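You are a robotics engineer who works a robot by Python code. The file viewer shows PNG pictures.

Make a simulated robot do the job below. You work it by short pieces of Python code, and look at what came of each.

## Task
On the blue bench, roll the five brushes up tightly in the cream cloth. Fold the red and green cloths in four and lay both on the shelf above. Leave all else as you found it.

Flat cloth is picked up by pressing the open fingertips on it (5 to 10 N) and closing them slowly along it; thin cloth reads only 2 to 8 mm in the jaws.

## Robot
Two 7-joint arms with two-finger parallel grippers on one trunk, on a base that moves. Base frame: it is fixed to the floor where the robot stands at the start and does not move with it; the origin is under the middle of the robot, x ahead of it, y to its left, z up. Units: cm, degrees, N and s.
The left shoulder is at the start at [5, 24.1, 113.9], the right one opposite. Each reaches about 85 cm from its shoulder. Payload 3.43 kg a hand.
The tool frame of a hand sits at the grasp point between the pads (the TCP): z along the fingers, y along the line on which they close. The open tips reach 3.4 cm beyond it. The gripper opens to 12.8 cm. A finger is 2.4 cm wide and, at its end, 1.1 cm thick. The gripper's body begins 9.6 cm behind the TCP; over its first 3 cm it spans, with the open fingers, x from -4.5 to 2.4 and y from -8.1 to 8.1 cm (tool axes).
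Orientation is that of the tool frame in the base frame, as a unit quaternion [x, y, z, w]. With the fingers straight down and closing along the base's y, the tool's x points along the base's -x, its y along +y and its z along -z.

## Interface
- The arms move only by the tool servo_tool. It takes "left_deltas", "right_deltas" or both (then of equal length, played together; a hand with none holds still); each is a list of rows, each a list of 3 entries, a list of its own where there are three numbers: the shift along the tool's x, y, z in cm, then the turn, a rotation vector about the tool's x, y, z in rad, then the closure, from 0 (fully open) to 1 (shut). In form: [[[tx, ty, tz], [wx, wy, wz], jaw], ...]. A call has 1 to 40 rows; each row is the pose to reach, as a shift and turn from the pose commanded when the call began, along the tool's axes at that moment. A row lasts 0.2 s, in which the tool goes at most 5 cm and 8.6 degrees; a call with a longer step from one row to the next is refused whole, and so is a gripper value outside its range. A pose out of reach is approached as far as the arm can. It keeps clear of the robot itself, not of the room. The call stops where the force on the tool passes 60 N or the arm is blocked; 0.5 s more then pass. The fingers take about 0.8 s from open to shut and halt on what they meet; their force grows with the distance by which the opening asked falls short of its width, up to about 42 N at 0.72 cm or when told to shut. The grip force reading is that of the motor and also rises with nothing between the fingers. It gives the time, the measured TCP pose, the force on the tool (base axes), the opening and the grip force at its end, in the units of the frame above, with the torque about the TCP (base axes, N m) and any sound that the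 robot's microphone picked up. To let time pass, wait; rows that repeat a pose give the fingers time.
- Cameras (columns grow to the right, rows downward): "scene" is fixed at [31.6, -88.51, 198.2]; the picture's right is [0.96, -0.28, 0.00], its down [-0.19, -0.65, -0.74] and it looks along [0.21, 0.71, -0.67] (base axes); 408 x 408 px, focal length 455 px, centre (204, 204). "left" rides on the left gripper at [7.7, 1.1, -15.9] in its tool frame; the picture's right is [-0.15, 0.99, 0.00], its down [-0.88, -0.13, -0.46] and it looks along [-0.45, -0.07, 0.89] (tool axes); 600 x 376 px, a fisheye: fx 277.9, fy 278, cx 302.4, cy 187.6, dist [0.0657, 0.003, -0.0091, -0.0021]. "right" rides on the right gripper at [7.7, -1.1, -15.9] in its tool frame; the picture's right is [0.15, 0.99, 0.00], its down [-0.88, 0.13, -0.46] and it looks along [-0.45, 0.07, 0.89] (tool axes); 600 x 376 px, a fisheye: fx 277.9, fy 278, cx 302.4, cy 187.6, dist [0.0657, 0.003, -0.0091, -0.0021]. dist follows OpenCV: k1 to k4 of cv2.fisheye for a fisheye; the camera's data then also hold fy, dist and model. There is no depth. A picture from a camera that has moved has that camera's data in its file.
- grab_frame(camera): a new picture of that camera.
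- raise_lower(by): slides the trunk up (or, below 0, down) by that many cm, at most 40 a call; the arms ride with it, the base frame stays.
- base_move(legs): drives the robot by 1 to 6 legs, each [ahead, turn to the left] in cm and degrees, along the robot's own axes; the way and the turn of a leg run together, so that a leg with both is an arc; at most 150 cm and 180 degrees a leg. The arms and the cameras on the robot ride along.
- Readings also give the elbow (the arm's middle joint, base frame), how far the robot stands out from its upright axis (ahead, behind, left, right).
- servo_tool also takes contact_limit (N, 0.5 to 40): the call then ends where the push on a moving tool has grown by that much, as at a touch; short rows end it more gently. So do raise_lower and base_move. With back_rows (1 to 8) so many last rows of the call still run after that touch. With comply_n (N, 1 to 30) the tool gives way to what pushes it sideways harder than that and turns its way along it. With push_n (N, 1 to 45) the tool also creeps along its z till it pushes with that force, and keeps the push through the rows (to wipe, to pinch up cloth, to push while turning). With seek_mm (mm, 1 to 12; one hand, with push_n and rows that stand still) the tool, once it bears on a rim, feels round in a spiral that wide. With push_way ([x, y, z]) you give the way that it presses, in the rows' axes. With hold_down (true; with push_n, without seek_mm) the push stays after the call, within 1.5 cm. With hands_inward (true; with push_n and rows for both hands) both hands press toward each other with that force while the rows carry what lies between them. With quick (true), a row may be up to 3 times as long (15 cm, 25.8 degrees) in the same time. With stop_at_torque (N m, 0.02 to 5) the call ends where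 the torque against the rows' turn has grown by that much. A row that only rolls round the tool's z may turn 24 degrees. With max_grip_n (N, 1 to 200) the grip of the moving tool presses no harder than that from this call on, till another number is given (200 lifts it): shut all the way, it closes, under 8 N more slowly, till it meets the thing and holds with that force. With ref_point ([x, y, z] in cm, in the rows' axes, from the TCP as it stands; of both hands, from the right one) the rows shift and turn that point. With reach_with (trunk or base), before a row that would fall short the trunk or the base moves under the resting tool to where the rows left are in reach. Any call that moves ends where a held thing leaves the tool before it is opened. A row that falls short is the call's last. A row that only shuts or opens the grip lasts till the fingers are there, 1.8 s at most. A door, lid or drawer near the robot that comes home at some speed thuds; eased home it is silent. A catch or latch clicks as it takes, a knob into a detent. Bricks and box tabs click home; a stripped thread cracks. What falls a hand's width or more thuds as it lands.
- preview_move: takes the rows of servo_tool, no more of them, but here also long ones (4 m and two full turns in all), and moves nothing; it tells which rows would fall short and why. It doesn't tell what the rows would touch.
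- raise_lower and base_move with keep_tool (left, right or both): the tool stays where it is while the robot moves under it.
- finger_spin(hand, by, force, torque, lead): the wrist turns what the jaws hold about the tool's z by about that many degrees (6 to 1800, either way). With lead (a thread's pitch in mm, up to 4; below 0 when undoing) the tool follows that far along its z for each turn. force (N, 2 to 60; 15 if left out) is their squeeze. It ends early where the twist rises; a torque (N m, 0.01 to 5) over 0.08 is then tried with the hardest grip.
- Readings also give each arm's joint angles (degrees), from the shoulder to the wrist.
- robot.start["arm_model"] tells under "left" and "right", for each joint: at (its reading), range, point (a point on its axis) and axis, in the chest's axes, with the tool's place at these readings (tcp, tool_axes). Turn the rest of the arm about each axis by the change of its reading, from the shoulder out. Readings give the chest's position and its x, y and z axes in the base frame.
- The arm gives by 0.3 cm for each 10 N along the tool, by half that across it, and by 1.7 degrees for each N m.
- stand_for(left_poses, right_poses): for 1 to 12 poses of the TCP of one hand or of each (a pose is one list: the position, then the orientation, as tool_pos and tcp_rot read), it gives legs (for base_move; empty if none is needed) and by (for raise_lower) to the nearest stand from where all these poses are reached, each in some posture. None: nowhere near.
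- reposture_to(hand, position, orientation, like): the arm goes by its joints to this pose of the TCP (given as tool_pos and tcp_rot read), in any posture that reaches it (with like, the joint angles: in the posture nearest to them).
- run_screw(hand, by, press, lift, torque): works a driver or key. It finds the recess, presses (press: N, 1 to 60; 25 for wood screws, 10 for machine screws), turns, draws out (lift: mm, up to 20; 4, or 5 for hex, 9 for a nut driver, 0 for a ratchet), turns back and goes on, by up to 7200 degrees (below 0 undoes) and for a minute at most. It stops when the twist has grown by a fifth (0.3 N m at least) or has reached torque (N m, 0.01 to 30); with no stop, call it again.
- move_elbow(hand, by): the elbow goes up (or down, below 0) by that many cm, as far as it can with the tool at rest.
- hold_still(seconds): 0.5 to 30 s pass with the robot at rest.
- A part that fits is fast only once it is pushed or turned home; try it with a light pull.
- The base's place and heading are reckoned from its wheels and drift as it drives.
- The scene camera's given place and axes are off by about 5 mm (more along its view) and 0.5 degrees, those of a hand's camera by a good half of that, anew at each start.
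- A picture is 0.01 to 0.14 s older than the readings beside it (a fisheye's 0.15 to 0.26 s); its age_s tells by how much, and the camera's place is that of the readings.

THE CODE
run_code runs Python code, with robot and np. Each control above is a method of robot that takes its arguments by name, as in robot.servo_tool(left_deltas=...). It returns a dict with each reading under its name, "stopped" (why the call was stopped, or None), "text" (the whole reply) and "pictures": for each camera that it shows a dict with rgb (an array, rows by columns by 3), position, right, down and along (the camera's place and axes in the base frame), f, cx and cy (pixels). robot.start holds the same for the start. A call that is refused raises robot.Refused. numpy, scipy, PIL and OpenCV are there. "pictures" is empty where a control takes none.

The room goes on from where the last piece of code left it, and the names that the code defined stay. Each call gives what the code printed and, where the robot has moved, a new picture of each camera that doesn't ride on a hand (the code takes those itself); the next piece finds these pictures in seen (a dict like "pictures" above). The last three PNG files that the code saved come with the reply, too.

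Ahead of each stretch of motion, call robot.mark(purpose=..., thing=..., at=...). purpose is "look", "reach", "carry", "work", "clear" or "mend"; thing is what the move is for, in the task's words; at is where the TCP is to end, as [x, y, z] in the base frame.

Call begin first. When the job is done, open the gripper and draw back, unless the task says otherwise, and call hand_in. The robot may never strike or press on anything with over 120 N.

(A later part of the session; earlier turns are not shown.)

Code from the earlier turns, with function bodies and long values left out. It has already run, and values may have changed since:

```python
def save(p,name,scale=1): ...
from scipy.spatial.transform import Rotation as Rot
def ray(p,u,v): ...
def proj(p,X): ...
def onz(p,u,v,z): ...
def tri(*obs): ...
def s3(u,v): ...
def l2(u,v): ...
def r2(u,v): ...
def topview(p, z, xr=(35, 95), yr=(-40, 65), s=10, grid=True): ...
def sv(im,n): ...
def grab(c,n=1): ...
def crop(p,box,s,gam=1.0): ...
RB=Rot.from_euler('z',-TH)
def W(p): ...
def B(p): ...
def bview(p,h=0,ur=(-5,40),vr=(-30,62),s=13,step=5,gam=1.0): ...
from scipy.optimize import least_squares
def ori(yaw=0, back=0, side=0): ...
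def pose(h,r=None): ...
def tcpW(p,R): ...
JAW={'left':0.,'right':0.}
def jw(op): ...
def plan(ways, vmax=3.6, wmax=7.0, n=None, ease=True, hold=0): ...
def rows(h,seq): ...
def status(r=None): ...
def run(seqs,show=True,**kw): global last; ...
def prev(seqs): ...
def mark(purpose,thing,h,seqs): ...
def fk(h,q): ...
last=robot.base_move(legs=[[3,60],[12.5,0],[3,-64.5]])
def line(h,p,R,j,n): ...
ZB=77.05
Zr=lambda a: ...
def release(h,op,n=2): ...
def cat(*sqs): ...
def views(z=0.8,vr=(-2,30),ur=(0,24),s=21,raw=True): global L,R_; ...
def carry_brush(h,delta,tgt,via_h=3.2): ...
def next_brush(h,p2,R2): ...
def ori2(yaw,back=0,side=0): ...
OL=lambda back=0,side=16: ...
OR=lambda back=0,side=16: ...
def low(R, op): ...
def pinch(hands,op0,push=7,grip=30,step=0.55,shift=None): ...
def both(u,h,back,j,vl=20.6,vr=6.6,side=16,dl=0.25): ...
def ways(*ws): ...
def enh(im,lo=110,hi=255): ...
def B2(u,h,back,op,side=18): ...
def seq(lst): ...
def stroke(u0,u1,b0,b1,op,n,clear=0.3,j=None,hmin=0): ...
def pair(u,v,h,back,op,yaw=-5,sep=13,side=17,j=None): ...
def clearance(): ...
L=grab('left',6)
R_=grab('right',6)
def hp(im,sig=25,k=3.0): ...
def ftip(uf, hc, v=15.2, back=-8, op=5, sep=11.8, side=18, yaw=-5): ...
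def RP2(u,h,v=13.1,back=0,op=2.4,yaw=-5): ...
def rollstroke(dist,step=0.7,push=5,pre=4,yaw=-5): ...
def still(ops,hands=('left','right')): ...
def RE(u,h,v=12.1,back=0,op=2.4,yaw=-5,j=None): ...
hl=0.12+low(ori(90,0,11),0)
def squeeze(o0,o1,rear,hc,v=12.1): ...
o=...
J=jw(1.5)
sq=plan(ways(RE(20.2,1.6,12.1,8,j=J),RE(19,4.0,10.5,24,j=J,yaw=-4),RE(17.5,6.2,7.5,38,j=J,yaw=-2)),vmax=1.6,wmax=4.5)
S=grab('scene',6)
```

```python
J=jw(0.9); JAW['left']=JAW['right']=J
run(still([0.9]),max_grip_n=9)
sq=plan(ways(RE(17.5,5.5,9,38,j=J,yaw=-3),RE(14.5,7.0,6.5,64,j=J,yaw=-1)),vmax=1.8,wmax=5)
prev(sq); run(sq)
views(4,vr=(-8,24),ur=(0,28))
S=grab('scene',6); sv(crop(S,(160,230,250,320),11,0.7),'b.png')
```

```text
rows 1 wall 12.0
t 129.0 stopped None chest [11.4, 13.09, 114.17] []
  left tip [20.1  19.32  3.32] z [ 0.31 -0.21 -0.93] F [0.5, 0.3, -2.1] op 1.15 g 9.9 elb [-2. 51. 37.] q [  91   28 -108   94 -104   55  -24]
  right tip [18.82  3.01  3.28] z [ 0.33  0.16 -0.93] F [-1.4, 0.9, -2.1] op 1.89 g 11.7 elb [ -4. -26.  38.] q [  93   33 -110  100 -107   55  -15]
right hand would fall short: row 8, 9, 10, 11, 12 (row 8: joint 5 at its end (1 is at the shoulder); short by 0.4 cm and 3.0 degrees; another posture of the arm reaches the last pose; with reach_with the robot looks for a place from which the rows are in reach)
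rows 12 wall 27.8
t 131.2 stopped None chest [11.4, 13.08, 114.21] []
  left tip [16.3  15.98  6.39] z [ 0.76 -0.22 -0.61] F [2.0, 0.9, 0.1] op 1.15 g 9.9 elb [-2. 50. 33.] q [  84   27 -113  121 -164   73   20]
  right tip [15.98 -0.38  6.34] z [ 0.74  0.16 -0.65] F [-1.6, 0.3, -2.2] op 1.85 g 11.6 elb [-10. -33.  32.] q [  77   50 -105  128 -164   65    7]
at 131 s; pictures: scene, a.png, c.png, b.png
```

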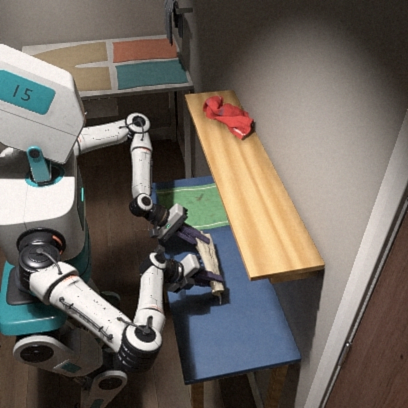

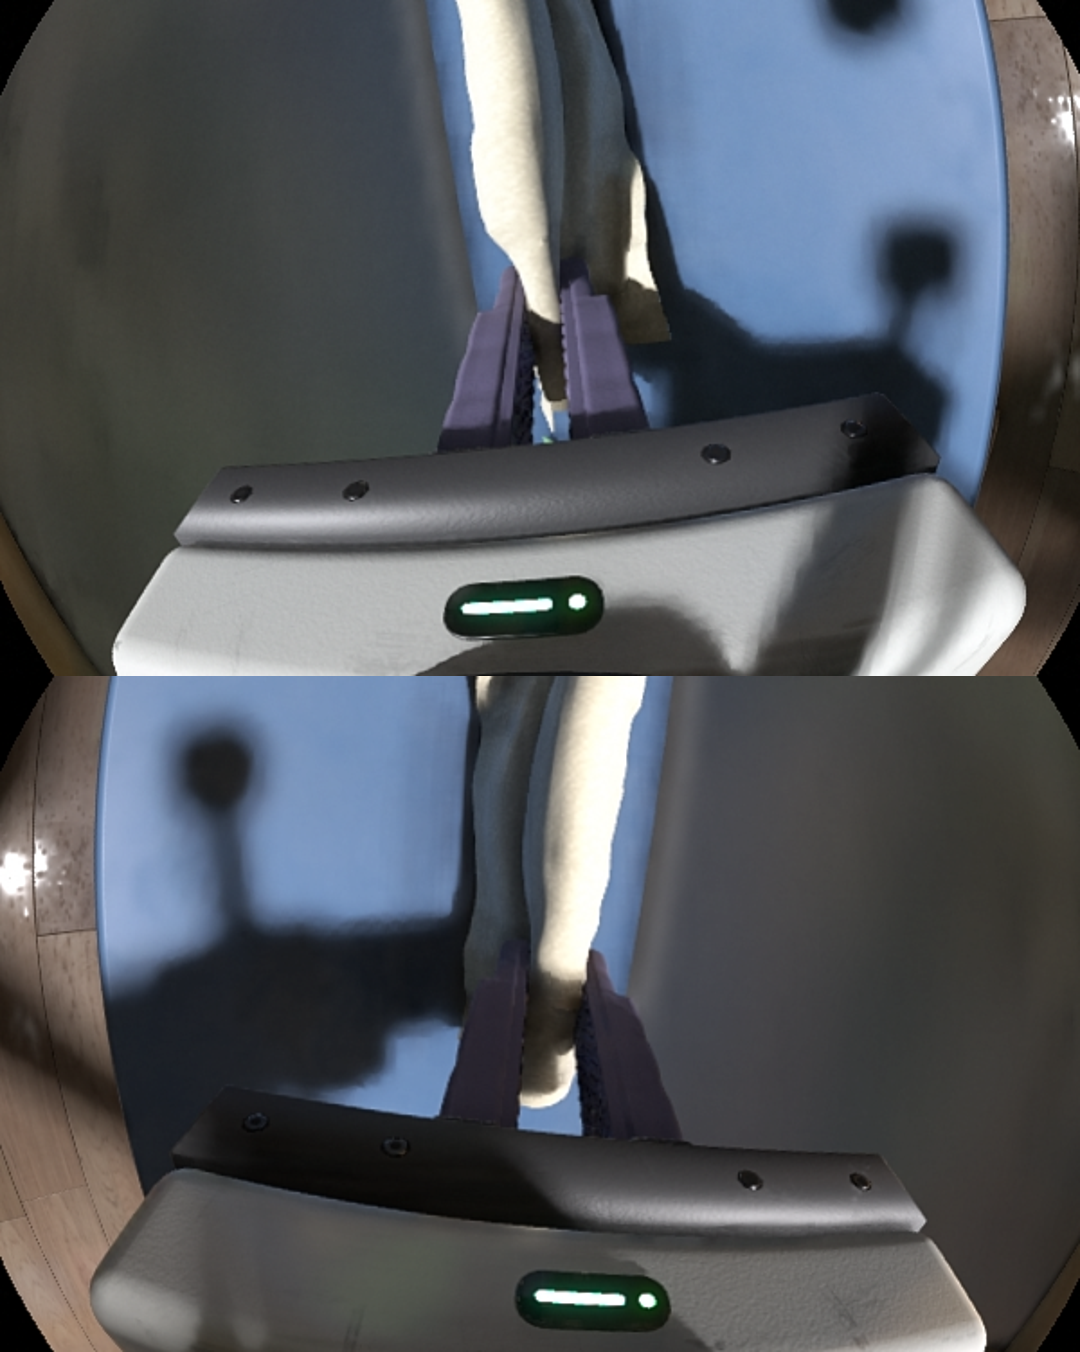

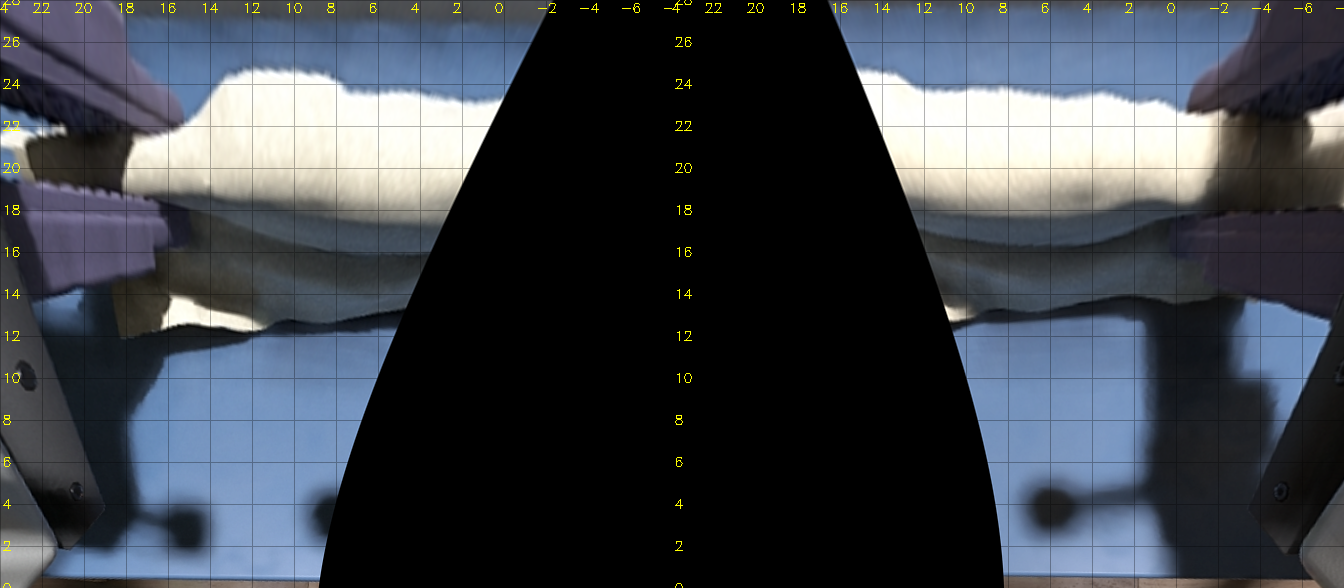

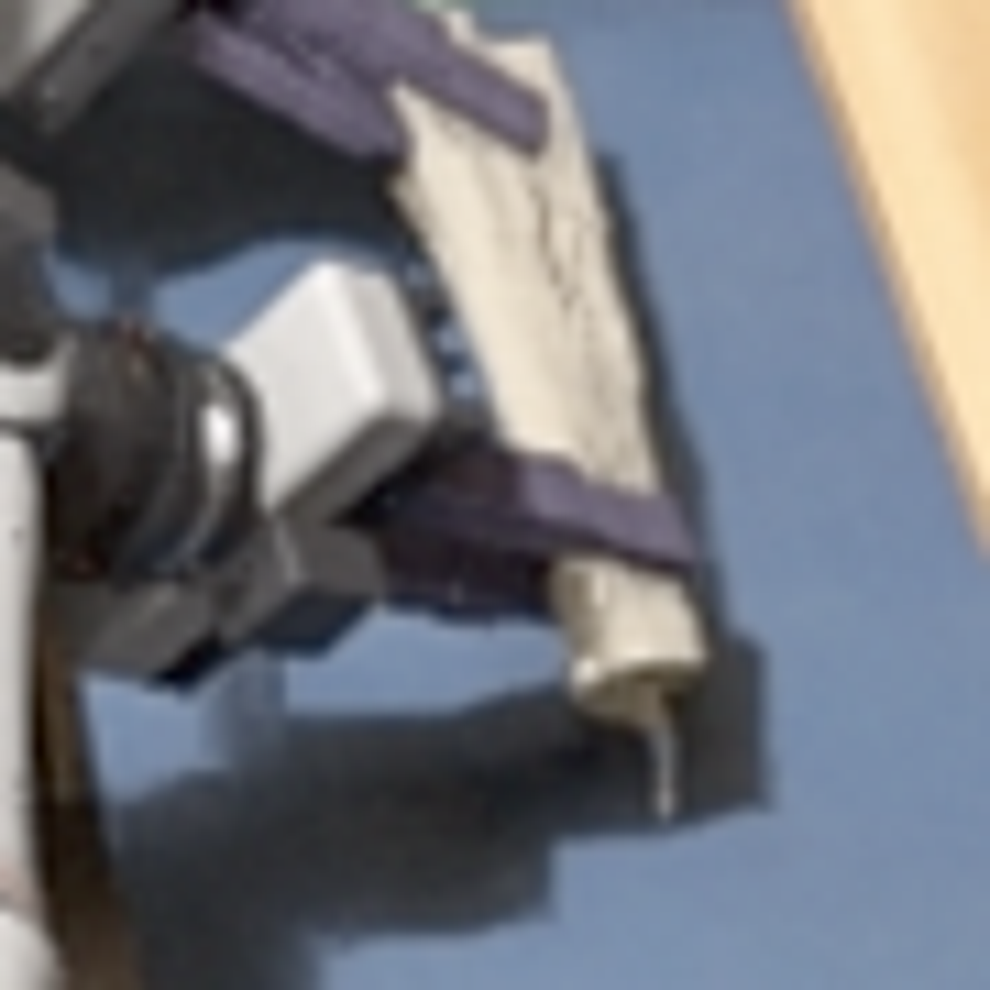

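```python
print(B(tri((S,160+665/11,230+815/11),(R_,465/1.8,(1025-676)/1.8))[0]),tri((S,160+665/11,230+815/11),(R_,465/1.8,(1025-676)/1.8))[1])
print(B(tri((S,160+390/11,230+185/11),(L,670/1.8,340/1.8))[0]),tri((S,160+390/11,230+185/11),(L,670/1.8,340/1.8))[1])
for hh_ in (0.5,1.5,2.5): print(hh_,B(onz(L,670/1.8,340/1.8,ZB+hh_)),B(onz(R_,465/1.8,(1025-676)/1.8,ZB+hh_)),B(onz(L,620/1.8,130/1.8,ZB+hh_)))
print(robot.preview_move(right_deltas=[[[0,0,0],[0,0,0],J]],left_deltas=[[[0,0,0],[0,0,0],J]])['text'])
print(last['text'])
```

```text
[15.21 -4.31  2.14] [0.44, 0.44]
[11.31 18.07  4.8 ] [0.08, 0.08]
0.5 [14.97 19.67  0.5 ] [17.25 -5.    0.5 ] [16.32  9.46  0.5 ]
1.5 [14.1  19.28  1.5 ] [16.32 -4.51  1.5 ] [15.38  9.65  1.5 ]
2.5 [13.23 18.89  2.5 ] [15.4  -4.02  2.5 ] [14.43  9.84  2.5 ]
every row is in reach
t: 131.2
left_tool_pos: [60.6, 12.0, 85.52]
left_tcp_rot: [-0.566, 0.697, -0.379, 0.223]
left_wrist_force: [2.0, 0.9, 0.1]
left_torque: [-0.16, 0.35, 0.15]
left_opening: 1.15
left_grip_force: 9.9
left_joint angles: [84.0, 26.9, -113.4, 120.8, -163.8, 73.0, 20.1]
left_elbow: [47.9, 46.3, 110.5]
right_tool_pos: [58.95, -5.57, 85.6]
right_tcp_rot: [0.651, 0.633, 0.337, 0.249]
right_wrist_force: [-1.6, 0.3, -2.2]
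right_torque: [-0.07, -0.27, -0.21]
right_opening: 1.85
right_grip_force: 11.6
right_joint angles: [77.1, 49.9, -105.1, 128.1, -164.0, 65.0, 6.7]
right_elbow: [32.7, -35.7, 108.9]
right hand out of reach, approached as far as the arm can: row 8 (row 8: joint 5 at its end (1 is at the shoulder); short by 0.4 cm and 3.0 degrees)
left joints allow a turn about the tool's z of: [230.0, -160.0]
right joints allow a turn about the tool's z of: [180.0, -180.0]
trunk travel left (down, up): [-31.3, 8.8]
robot x, y, heading: [11.42, 12.55, -5.3]
stands out: [53.0, 28.0, 43.0, 53.0]
chest position: [11.4, 13.08, 114.21]
chest axes: [[0.9956, -0.0934, 0.0], [0.0934, 0.9956, 0.0001], [0.0, -0.0001, 1.0]]
at 131 s; pictures: scene
```

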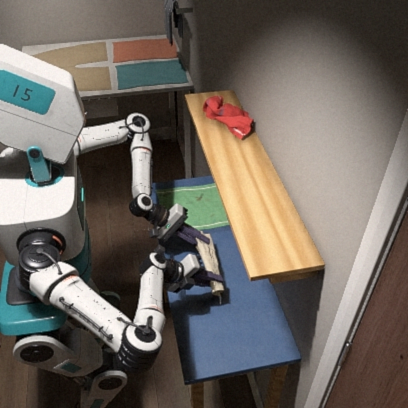

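```python
def RV(u,h,b,v=7.0): return RE(u,h,v,b,j=J,yaw=0)
for b in (60,66):
    sq=plan(ways(RV(21,6.6,55),RV(26,6.3,b),RV(24,5.0,b),RV(20,3.4,b-8),RV(16,2.2,42),RV(13.5,1.3,20),RV(12,0.9,0)),vmax=1.6,wmax=6)
    print(b,len(sq['left'])); prev(sq)
```

```text
60 22
right hand would fall short: row 2, 3, 4, 5, 6, 7, 8, 9, 10, 11, 12 (row 2: joint 5 at its end (1 is at the shoulder); short by 0.7 cm and 1.0 degrees; another posture of the arm reaches the last pose; with reach_with the robot looks for a place from which the rows are in reach)
66 22
left hand would fall short: row 7, 8, 9, 10 (row 7: joint 3, 5 at its end (1 is at the shoulder); short by 1.1 cm and 4.0 degrees; another posture of the arm reaches the last pose; with reach_with the robot looks for a place from which the rows are in reach)
right hand would fall short: row 2, 3, 4, 5, 6, 7, 8, 9, 10, 11, 12 (row 2: joint 5 at its end (1 is at the shoulder); short by 0.8 cm and 2.0 degrees; another posture of the arm reaches the last pose; with reach_with the robot looks for a place from which the rows are in reach)
at 131 s; pictures: scene
```

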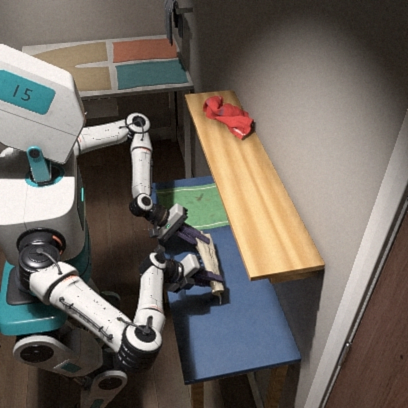

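```python
def chestT():
    return np.array(last['chest axes']).T, np.array(last['chest position'])
def ik(h,p,R,q0,eh=None,dz=0):
    M,c=chestT(); c=c+[0,0,dz]; T=M.T@(tcpW(p,R)-c); Q=Rot.from_matrix(M.T)*RB*R
    def f(q):
        t,Rr,pts=fk(h,q); r=list(t-T)+list(30*(Rr*Q.inv()).as_rotvec())
        r.append(0 if eh is None else 0.3*(B(M@pts[3]+c)[2]-eh))
        return np.r_[r,0.001*(q-q0)]
    s=least_squares(f,np.array(q0,float)); pts=fk(h,s.x)[2]
    return s.x,np.linalg.norm(s.fun[:6]),B(M@pts[3]+c),B(M@pts[5]+c)
for h in ('right','left'):
  for (u,hh_,b) in ((16,6.3,52),(24,5,62),(20,3.4,55)):
    p,R,_=RV(u,hh_,b)[h]
    for eh in (38,34,30,26,20,14):
        q,e,el,w=ik(h,p,R,last[h+'_joint angles'],eh); print(h,(u,b),eh,q.round(0),round(e,2),el.round(0))
```

```text
right (16, 52) 38 [  95.   46. -129.  129. -173.   59.   24.] 0.0 [ -9. -32.  38.]
right (16, 52) 34 [  84.   51. -116.  129. -172.   61.   13.] 0.0 [-11. -34.  34.]
right (16, 52) 30 [  70.   54. -100.  129. -171.   62.    3.] 0.0 [-13. -34.  30.]
right (16, 52) 26 [  55.   54.  -84.  129. -170.   63.   -7.] 0.0 [-15. -35.  26.]
right (16, 52) 20 [  34.   50.  -60.  129. -170.   66.  -22.] 0.0 [-18. -33.  20.]
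right (16, 52) 14 [  17.   40.  -40.  129. -170.   69.  -39.] 0.0 [-22. -29.  14.]
right (24, 62) 38 [  95.   36. -137.  112. -188.   56.   40.] 0.0 [ -5. -28.  38.]
right (24, 62) 34 [  85.   42. -124.  112. -187.   55.   27.] 0.0 [ -7. -30.  34.]
right (24, 62) 30 [  73.   46. -109.  112. -186.   54.   15.] 0.0 [-10. -32.  30.]
right (24, 62) 26 [  60.   48.  -93.  112. -185.   53.    4.] 0.0 [-12. -32.  26.]
right (24, 62) 20 [  40.   46.  -68.  112. -183.   52.  -14.] 0.0 [-16. -31.  20.]
right (24, 62) 14 [  22.   37.  -45.  112. -181.   51.  -35.] 0.0 [-20. -28.  14.]
right (20, 55) 38 [  95.   39. -136.  118. -181.   55.   35.] 0.0 [ -6. -29.  38.]
right (20, 55) 34 [  85.   45. -123.  118. -179.   55.   22.] 0.0 [ -8. -31.  34.]
right (20, 55) 30 [  72.   49. -108.  118. -178.   56.   11.] 0.0 [-11. -33.  30.]
right (20, 55) 26 [  58.   51.  -91.  118. -177.   56.   -1.] 0.0 [-13. -33.  26.]
right (20, 55) 20 [  37.   48.  -66.  118. -176.   57.  -18.] 0.0 [-17. -32.  20.]
right (20, 55) 14 [  20.   39.  -44.  118. -175.   58.  -37.] 0.0 [-21. -29.  14.]
left (16, 52) 38 [  94.   18. -124.  120. -161.   73.   34.] 0.0 [ 0. 46. 38.]
left (16, 52) 34 [  85.   23. -116.  120. -163.   76.   25.] 0.0 [-1. 48. 34.]
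left (16, 52) 30 [  77.   26. -107.  120. -166.   79.   16.] 0.0 [-2. 49. 30.]
left (16, 52) 26 [  67.   28.  -97.  120. -169.   81.    7.] 0.0 [-4. 50. 26.]
left (16, 52) 20 [  52.   28.  -82.  120. -175.   82.   -6.] 0.0 [-7. 50. 20.]
left (16, 52) 14 [  36.   23.  -65.  120. -182.   83.  -22.] 0.0 [-12.  48.  14.]
left (24, 62) 38 [  94.   12. -134.  105. -171.   67.   43.] 0.0 [ 1. 42. 38.]
left (24, 62) 34 [  86.   18. -124.  105. -175.   68.   32.] 0.0 [-0. 45. 34.]
left (24, 62) 30 [  77.   22. -113.  105. -178.   69.   22.] 0.0 [-1. 48. 30.]
left (24, 62) 26 [  68.   25. -102.  105. -181.   69.   12.] 0.0 [-3. 49. 26.]
left (24, 62) 20 [  53.   26.  -85.  105. -186.   68.   -3.] 0.0 [-7. 49. 20.]
left (24, 62) 14 [  37.   22.  -65.  105. -191.   65.  -20.] 0.0 [-12.  48.  14.]
left (20, 55) 38 [  94.   13. -132.  110. -166.   67.   41.] 0.0 [ 1. 43. 38.]
left (20, 55) 34 [  86.   19. -122.  110. -168.   69.   30.] 0.0 [-0. 46. 34.]
left (20, 55) 30 [  77.   23. -113.  110. -171.   71.   20.] 0.0 [-2. 48. 30.]
left (20, 55) 26 [  68.   26. -102.  110. -174.   72.   11.] 0.0 [-3. 49. 26.]
left (20, 55) 20 [  53.   27.  -85.  110. -179.   73.   -4.] 0.0 [-7. 50. 20.]
left (20, 55) 14 [  36.   23.  -67.  110. -185.   72.  -21.] 0.0 [-12.  48.  14.]
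at 131 s; pictures: none, as the robot has not moved
```

```python
def go(sq,purpose,thing,h='left',**kw):
    r=robot.preview_move(**{k+'_deltas':rows(k,s[:40]) for k,s in sq.items()})
    if 'every row' not in r['text']:
        print('NOT RUN:',r['text']); return None
    mark(purpose,thing,h if h in sq else list(sq)[0],sq); return run(sq,**kw)
sq=plan(ways(RV(14.4,4.9,46,7.8),RV(12,3.3,42,7.8),RV(9.3,2.0,33,7.8)),vmax=1.2,wmax=4)
go(sq,'work','cream cloth')
views(1.5,vr=(-8,24),ur=(0,24))
S=grab('scene',6); sv(crop(S,(150,230,240,320),11,0.7),'b.png')
```

```text
rows 9 wall 31.4
t 133.4 stopped None chest [11.4, 13.09, 114.21] []
  left tip [ 9.27 16.    2.05] z [ 0.53 -0.19 -0.83] F [2.8, 2.3, 1.5] op 1.12 g 9.2 elb [-2. 50. 33.] q [  82   27 -109  123 -144   73   17]
  right tip [ 9.27 -0.3   2.1 ] z [ 0.54  0.19 -0.82] F [-1.0, -0.3, -1.3] op 1.85 g 10.5 elb [-11. -34.  32.] q [  78   52 -106  131 -148   63    1]
at 133 s; pictures: scene, a.png, c.png, b.png
```

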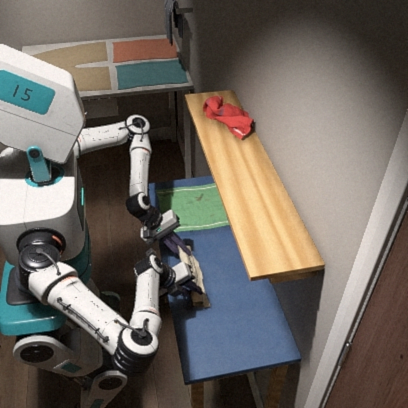

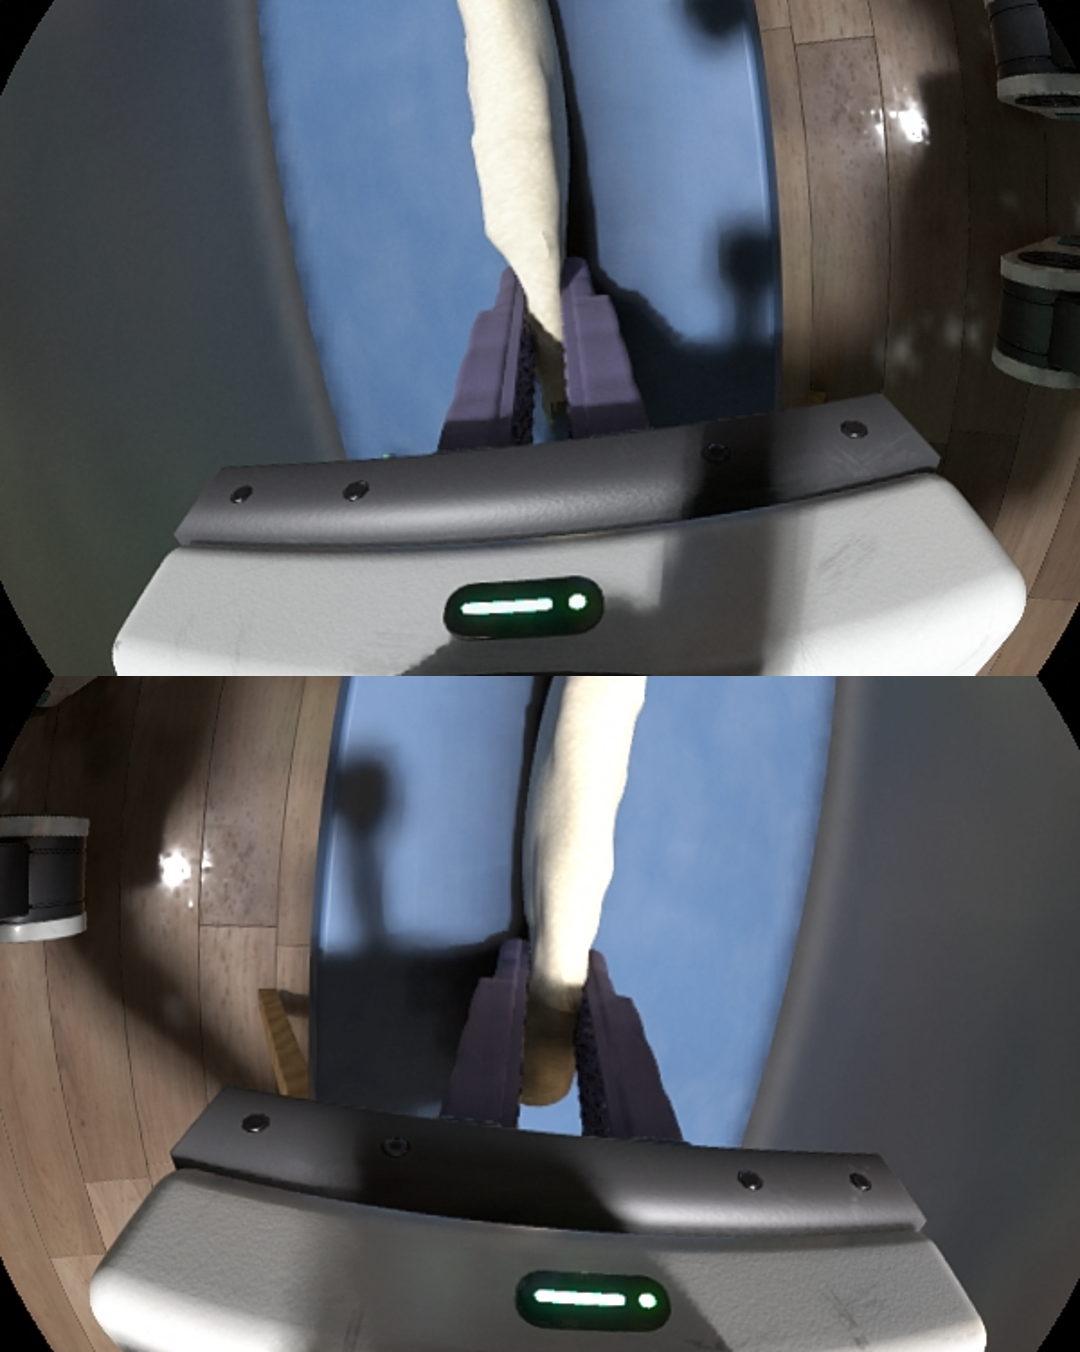

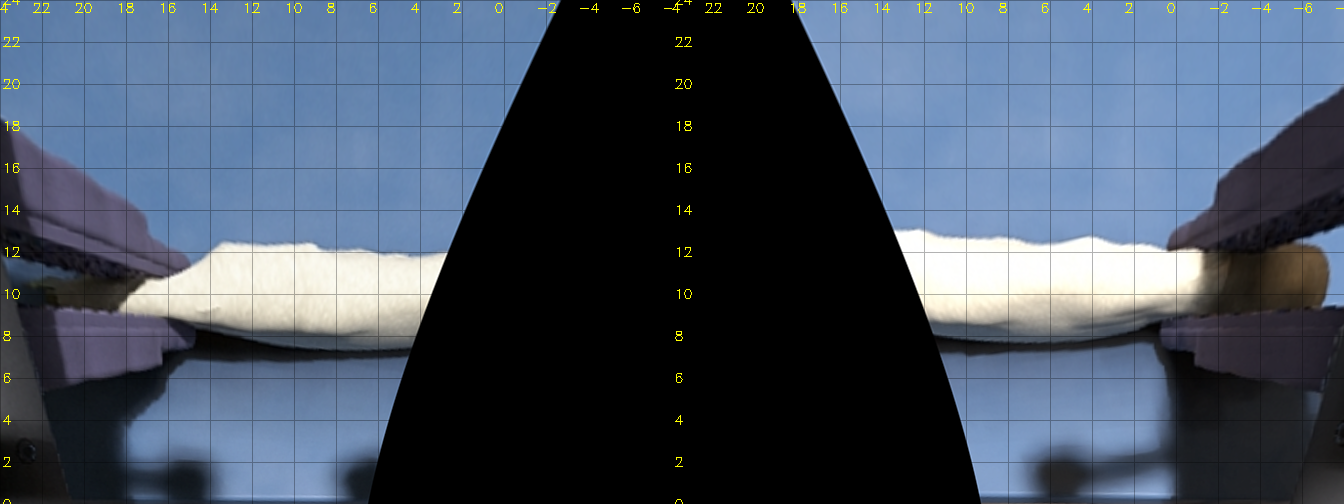

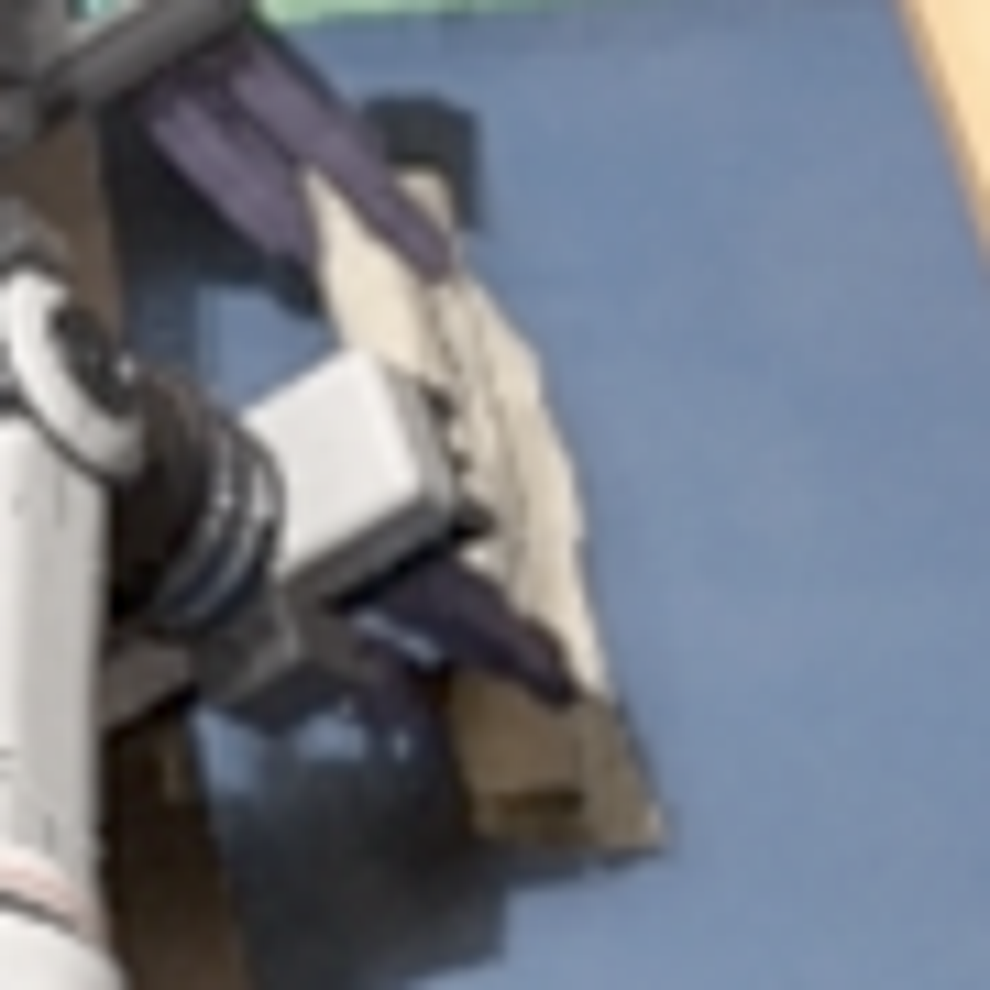

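```python
lst=[]
for b in np.linspace(33,-26,11)[1:]:
    lst.append(RV(9.3+0.4*(33-b)/59,0.33+low(ori(90,b,11),1.7),b,7.8))
sq=seq(lst); go(sq,'work','cream cloth')
views(1.5,vr=(-8,24),ur=(0,24))
S=grab('scene',6); sv(crop(S,(150,230,240,320),11,0.7),'b.png')
```

```text
rows 10 wall 40.3
t 135.8 stopped None chest [11.37, 13.09, 114.22] []
  left tip [ 9.71 15.86  1.57] z [-0.43 -0.19 -0.88] F [1.7, 2.5, 3.5] op 1.12 g 9.8 elb [ 0. 42. 31.] q [ 80  11 -95  57 -68  88 -43]
  right tip [ 9.68 -0.42  1.38] z [-0.44  0.19 -0.88] F [0.3, -0.1, -0.8] op 1.82 g 9.6 elb [ -2. -22.  33.] q [ 81  26 -98  64 -67  90 -52]
at 136 s; pictures: scene, a.png, c.png, b.png
```

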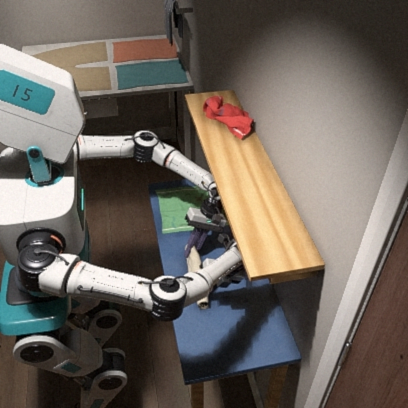

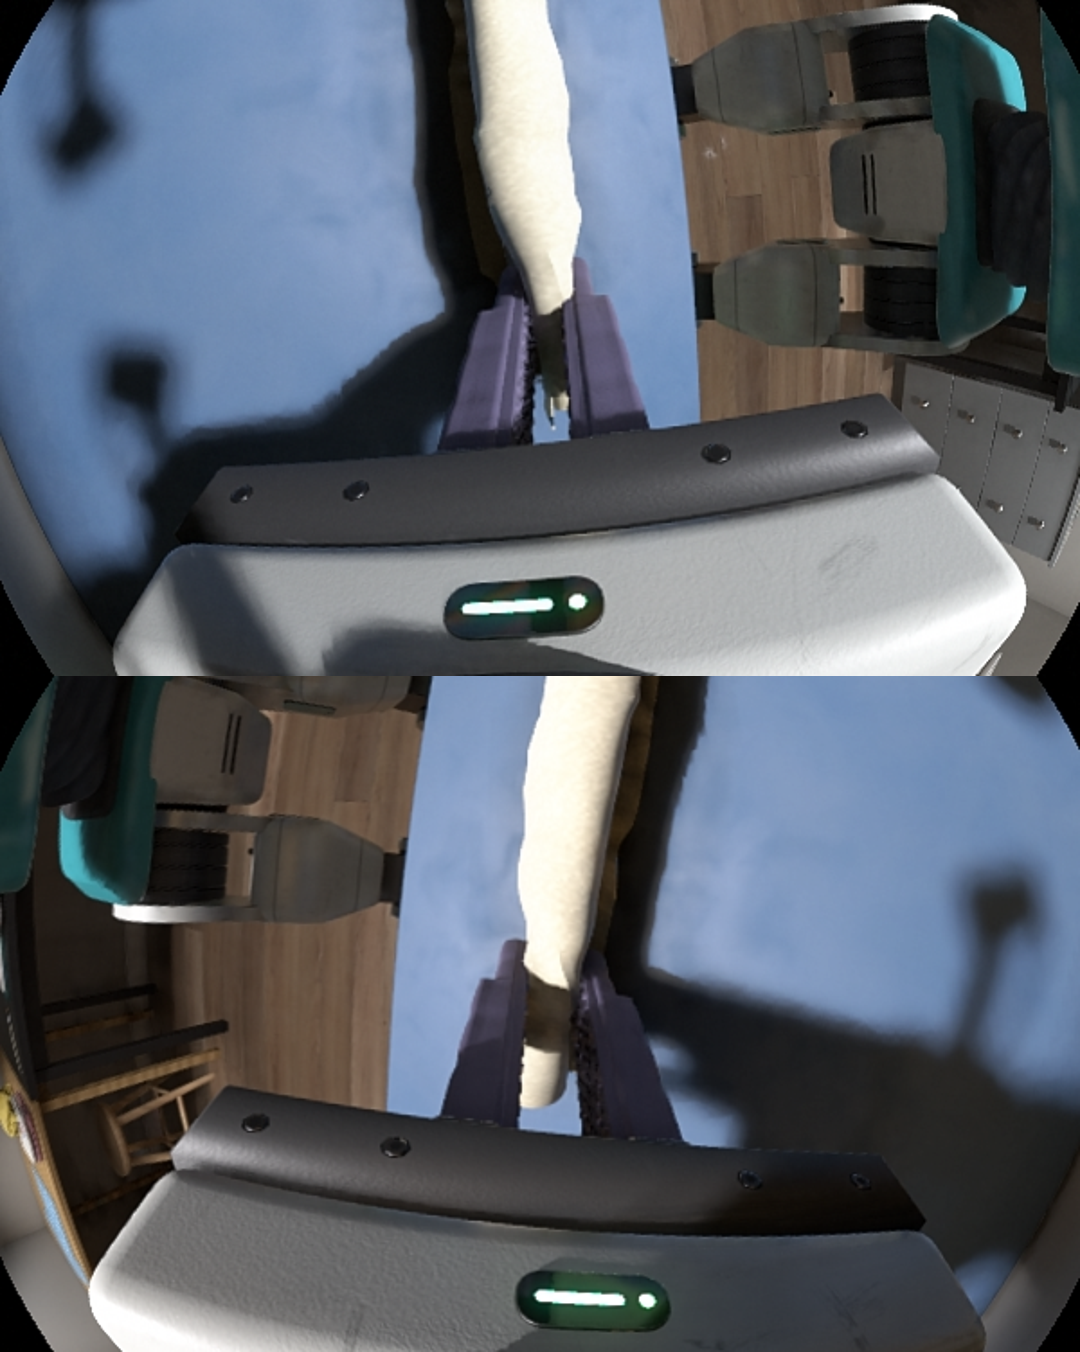

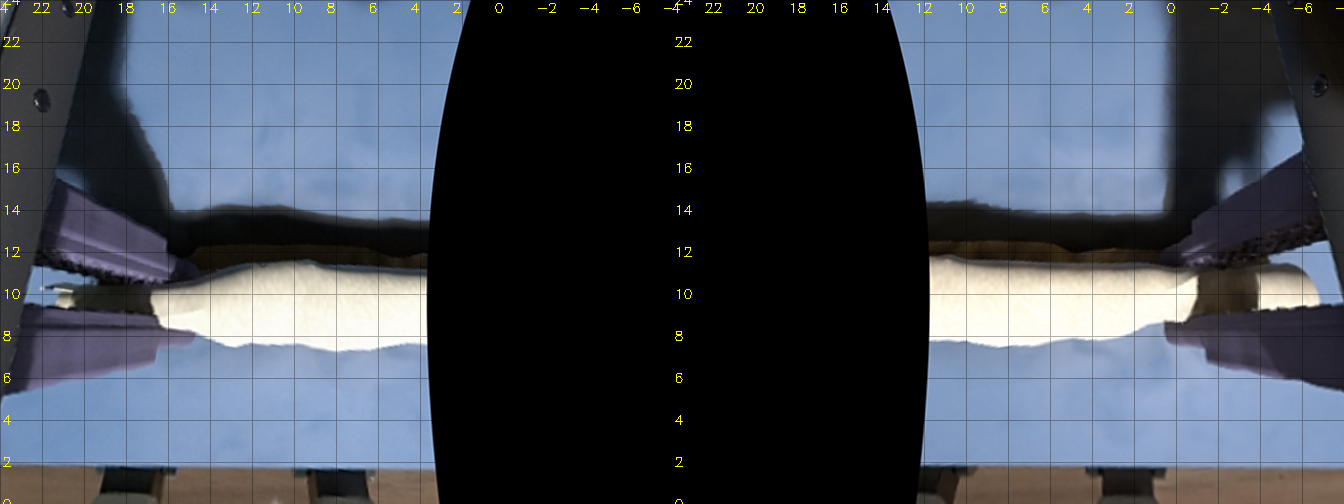

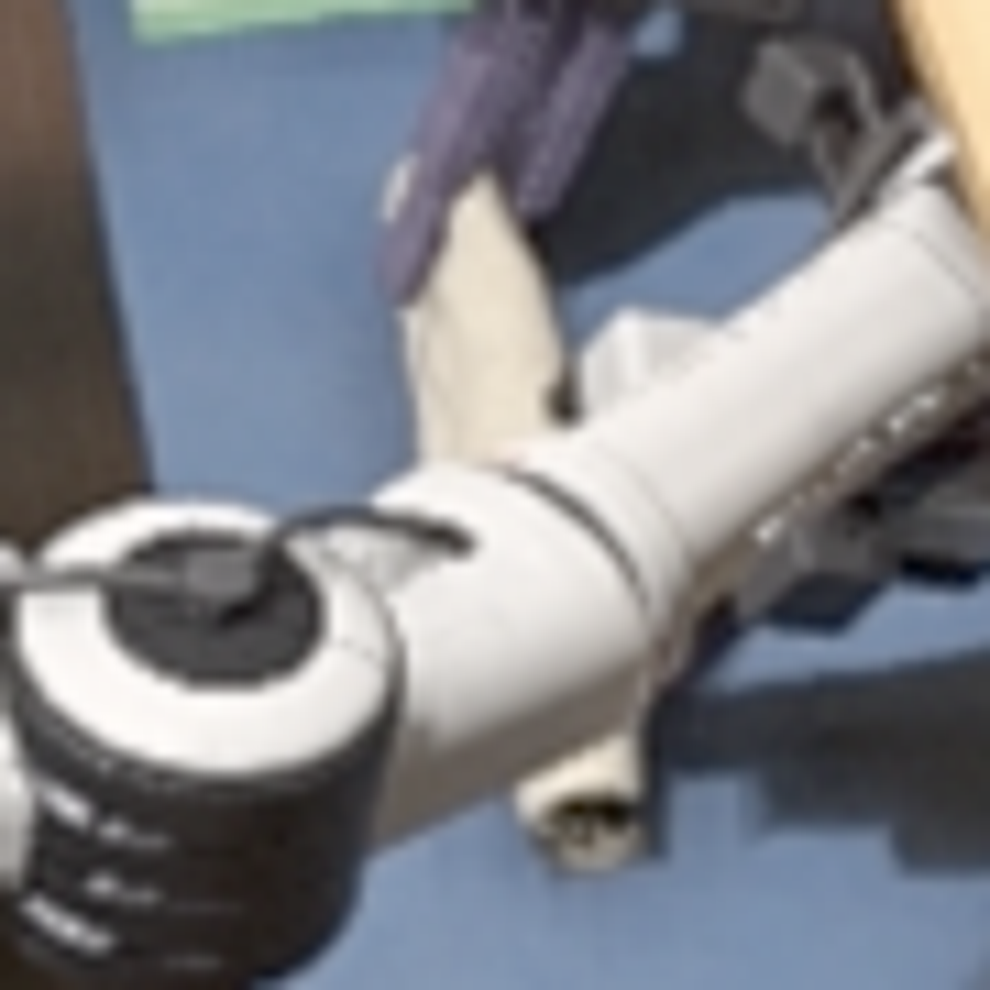

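```python
robot.mark(purpose='clear',thing='cream cloth',at=list(tcpW(*RE(10,6,7.8)['left'][:2]).round(1)))
sq=seq([RE(9.75,1.6,7.8,-26,2.4,0),RE(9.8,1.8,7.8,-26,3.2,0),RE(9.9,2.0,7.8,-25,4.0,0)])
run(sq,show=False,max_grip_n=200)
sq=plan(ways(RE(11,4.3,7.8,-14,5.0,0),RE(10.8,7.5,7.8,3,5.5,0)),vmax=1.5,wmax=5)
go(sq,'clear','cream cloth')
views(2,vr=(-8,24),ur=(0,24))
S=grab('scene',6); sv(crop(S,(150,230,240,320),11,0.7),'b.png')
```

```text
rows 8 wall 11.8
t 139.0 stopped None chest [11.4, 13.08, 114.22] []
  left tip [10.91 15.95  7.49] z [ 0.05 -0.19 -0.98] F [0.6, 0.9, -0.7] op 5.42 g 0.0 elb [-1. 49. 38.] q [ 92  25 -99  98 -88  71 -17]
  right tip [10.81 -0.52  7.52] z [ 0.05  0.19 -0.98] F [0.5, 1.6, 0.3] op 5.42 g 0.1 elb [ -7. -30.  38.] q [  93   43 -100  104  -87   71  -31]
at 139 s; pictures: scene, a.png, c.png, b.png
```

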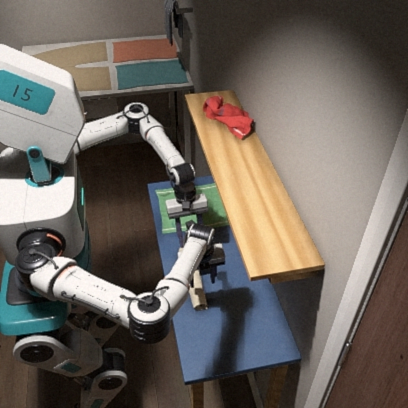

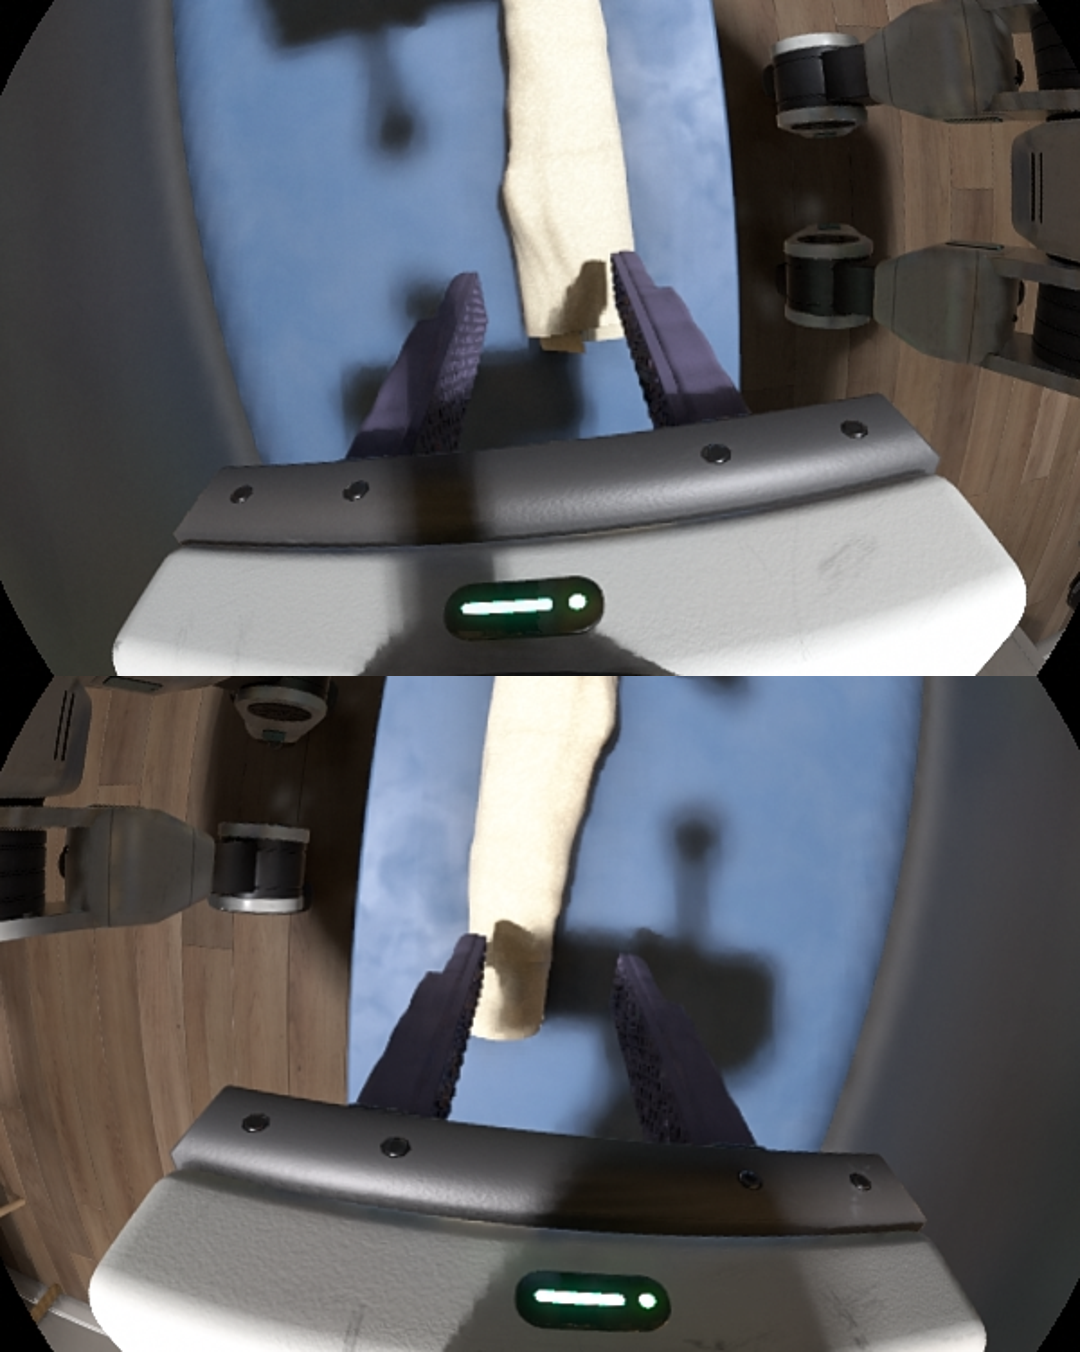

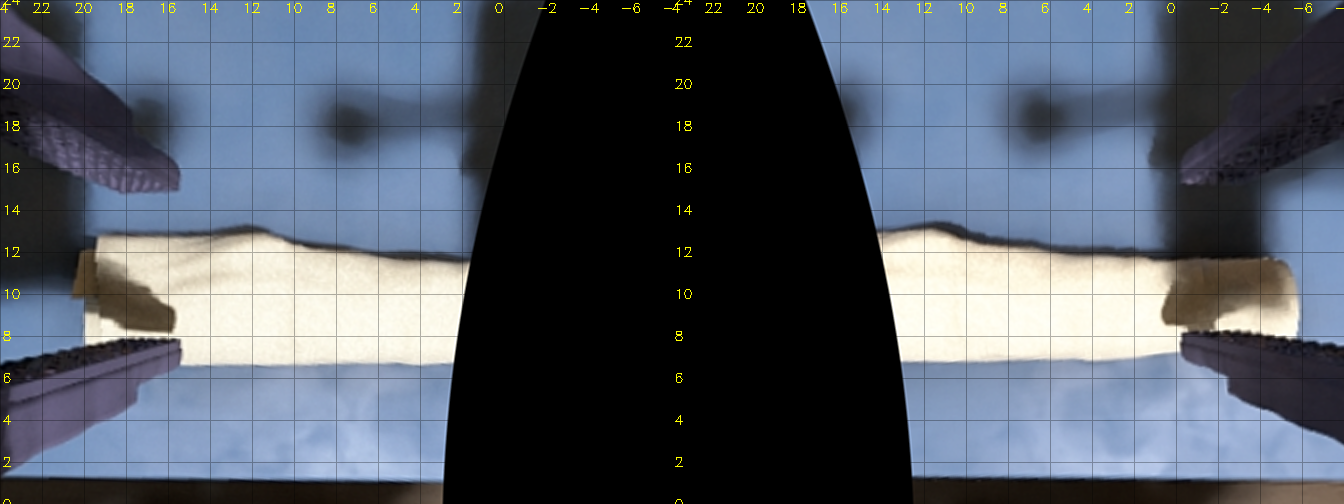

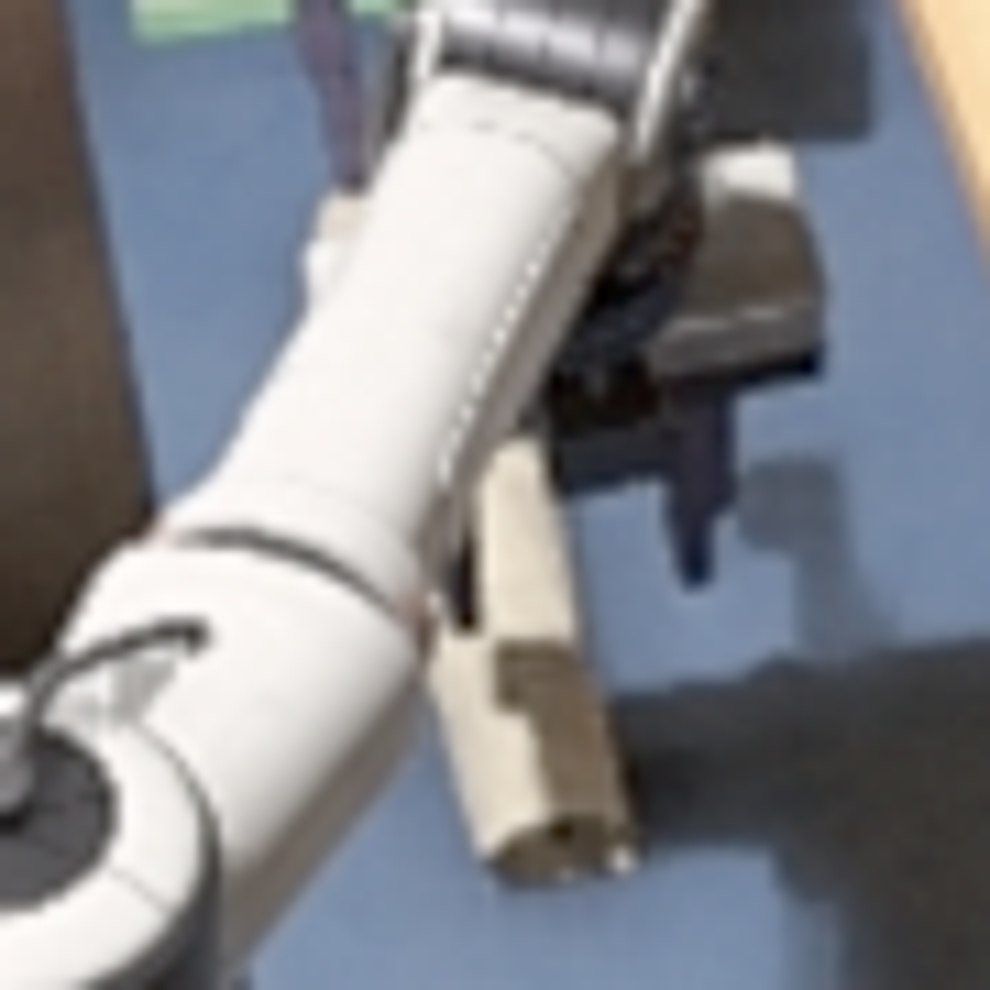

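```python
RLs=ori(90,0,8); hl=0.2+low(RLs,0)
sq=plan({'left':[((9.8,15.3,4.2),RLs,jw(7.8)),((9.7,15.2,hl),RLs,jw(7.8))]},vmax=1.6)
go(sq,'reach','cream cloth')
o=7.0
robot.mark(purpose='work',thing='cream cloth',at=list(tcpW((9.5,15.2,hl),RLs).round(1)))
for k in range(3):
    r=run({'left':[(np.array([9.5,15.2,hl]),RLs,jw(x)) for x in list(np.arange(o,2.9,-0.6))+[2.7]]})
    if not r['stopped']: break
    o=last['left_opening']-0.4
views(2,vr=(-8,24),ur=(0,24))
```

```text
rows 7 wall 1.0
t 140.8 stopped None chest [11.4, 13.09, 114.22] []
  left tip [ 9.67 15.17  0.38] z [ 0.01 -0.14 -0.99] F [0.2, -0.5, 1.2] op 7.8 g 0.0 elb [-0. 46. 35.] q [  86   20 -103   93  -93   68  -16]
  right tip [10.79 -0.48  7.51] z [ 0.05  0.19 -0.98] F [0.6, 1.7, 0.4] op 5.42 g 0.0 elb [ -7. -30.  38.] q [  93   43 -100  104  -87   71  -31]
rows 8 wall 28.7
t 143.6 stopped None chest [11.39, 13.09, 114.22] []
  left tip [ 9.46 15.19  0.39] z [-0.   -0.14 -0.99] F [0.9, -0.8, 0.1] op 2.55 g 0.2 elb [-0. 46. 35.] q [  86   20 -103   92  -92   68  -16]
  right tip [10.79 -0.49  7.51] z [ 0.05  0.19 -0.98] F [0.6, 1.6, 0.3] op 5.42 g 0.0 elb [ -7. -30.  38.] q [  93   43 -100  104  -87   71  -31]
at 144 s; pictures: scene, a.png, c.png
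```

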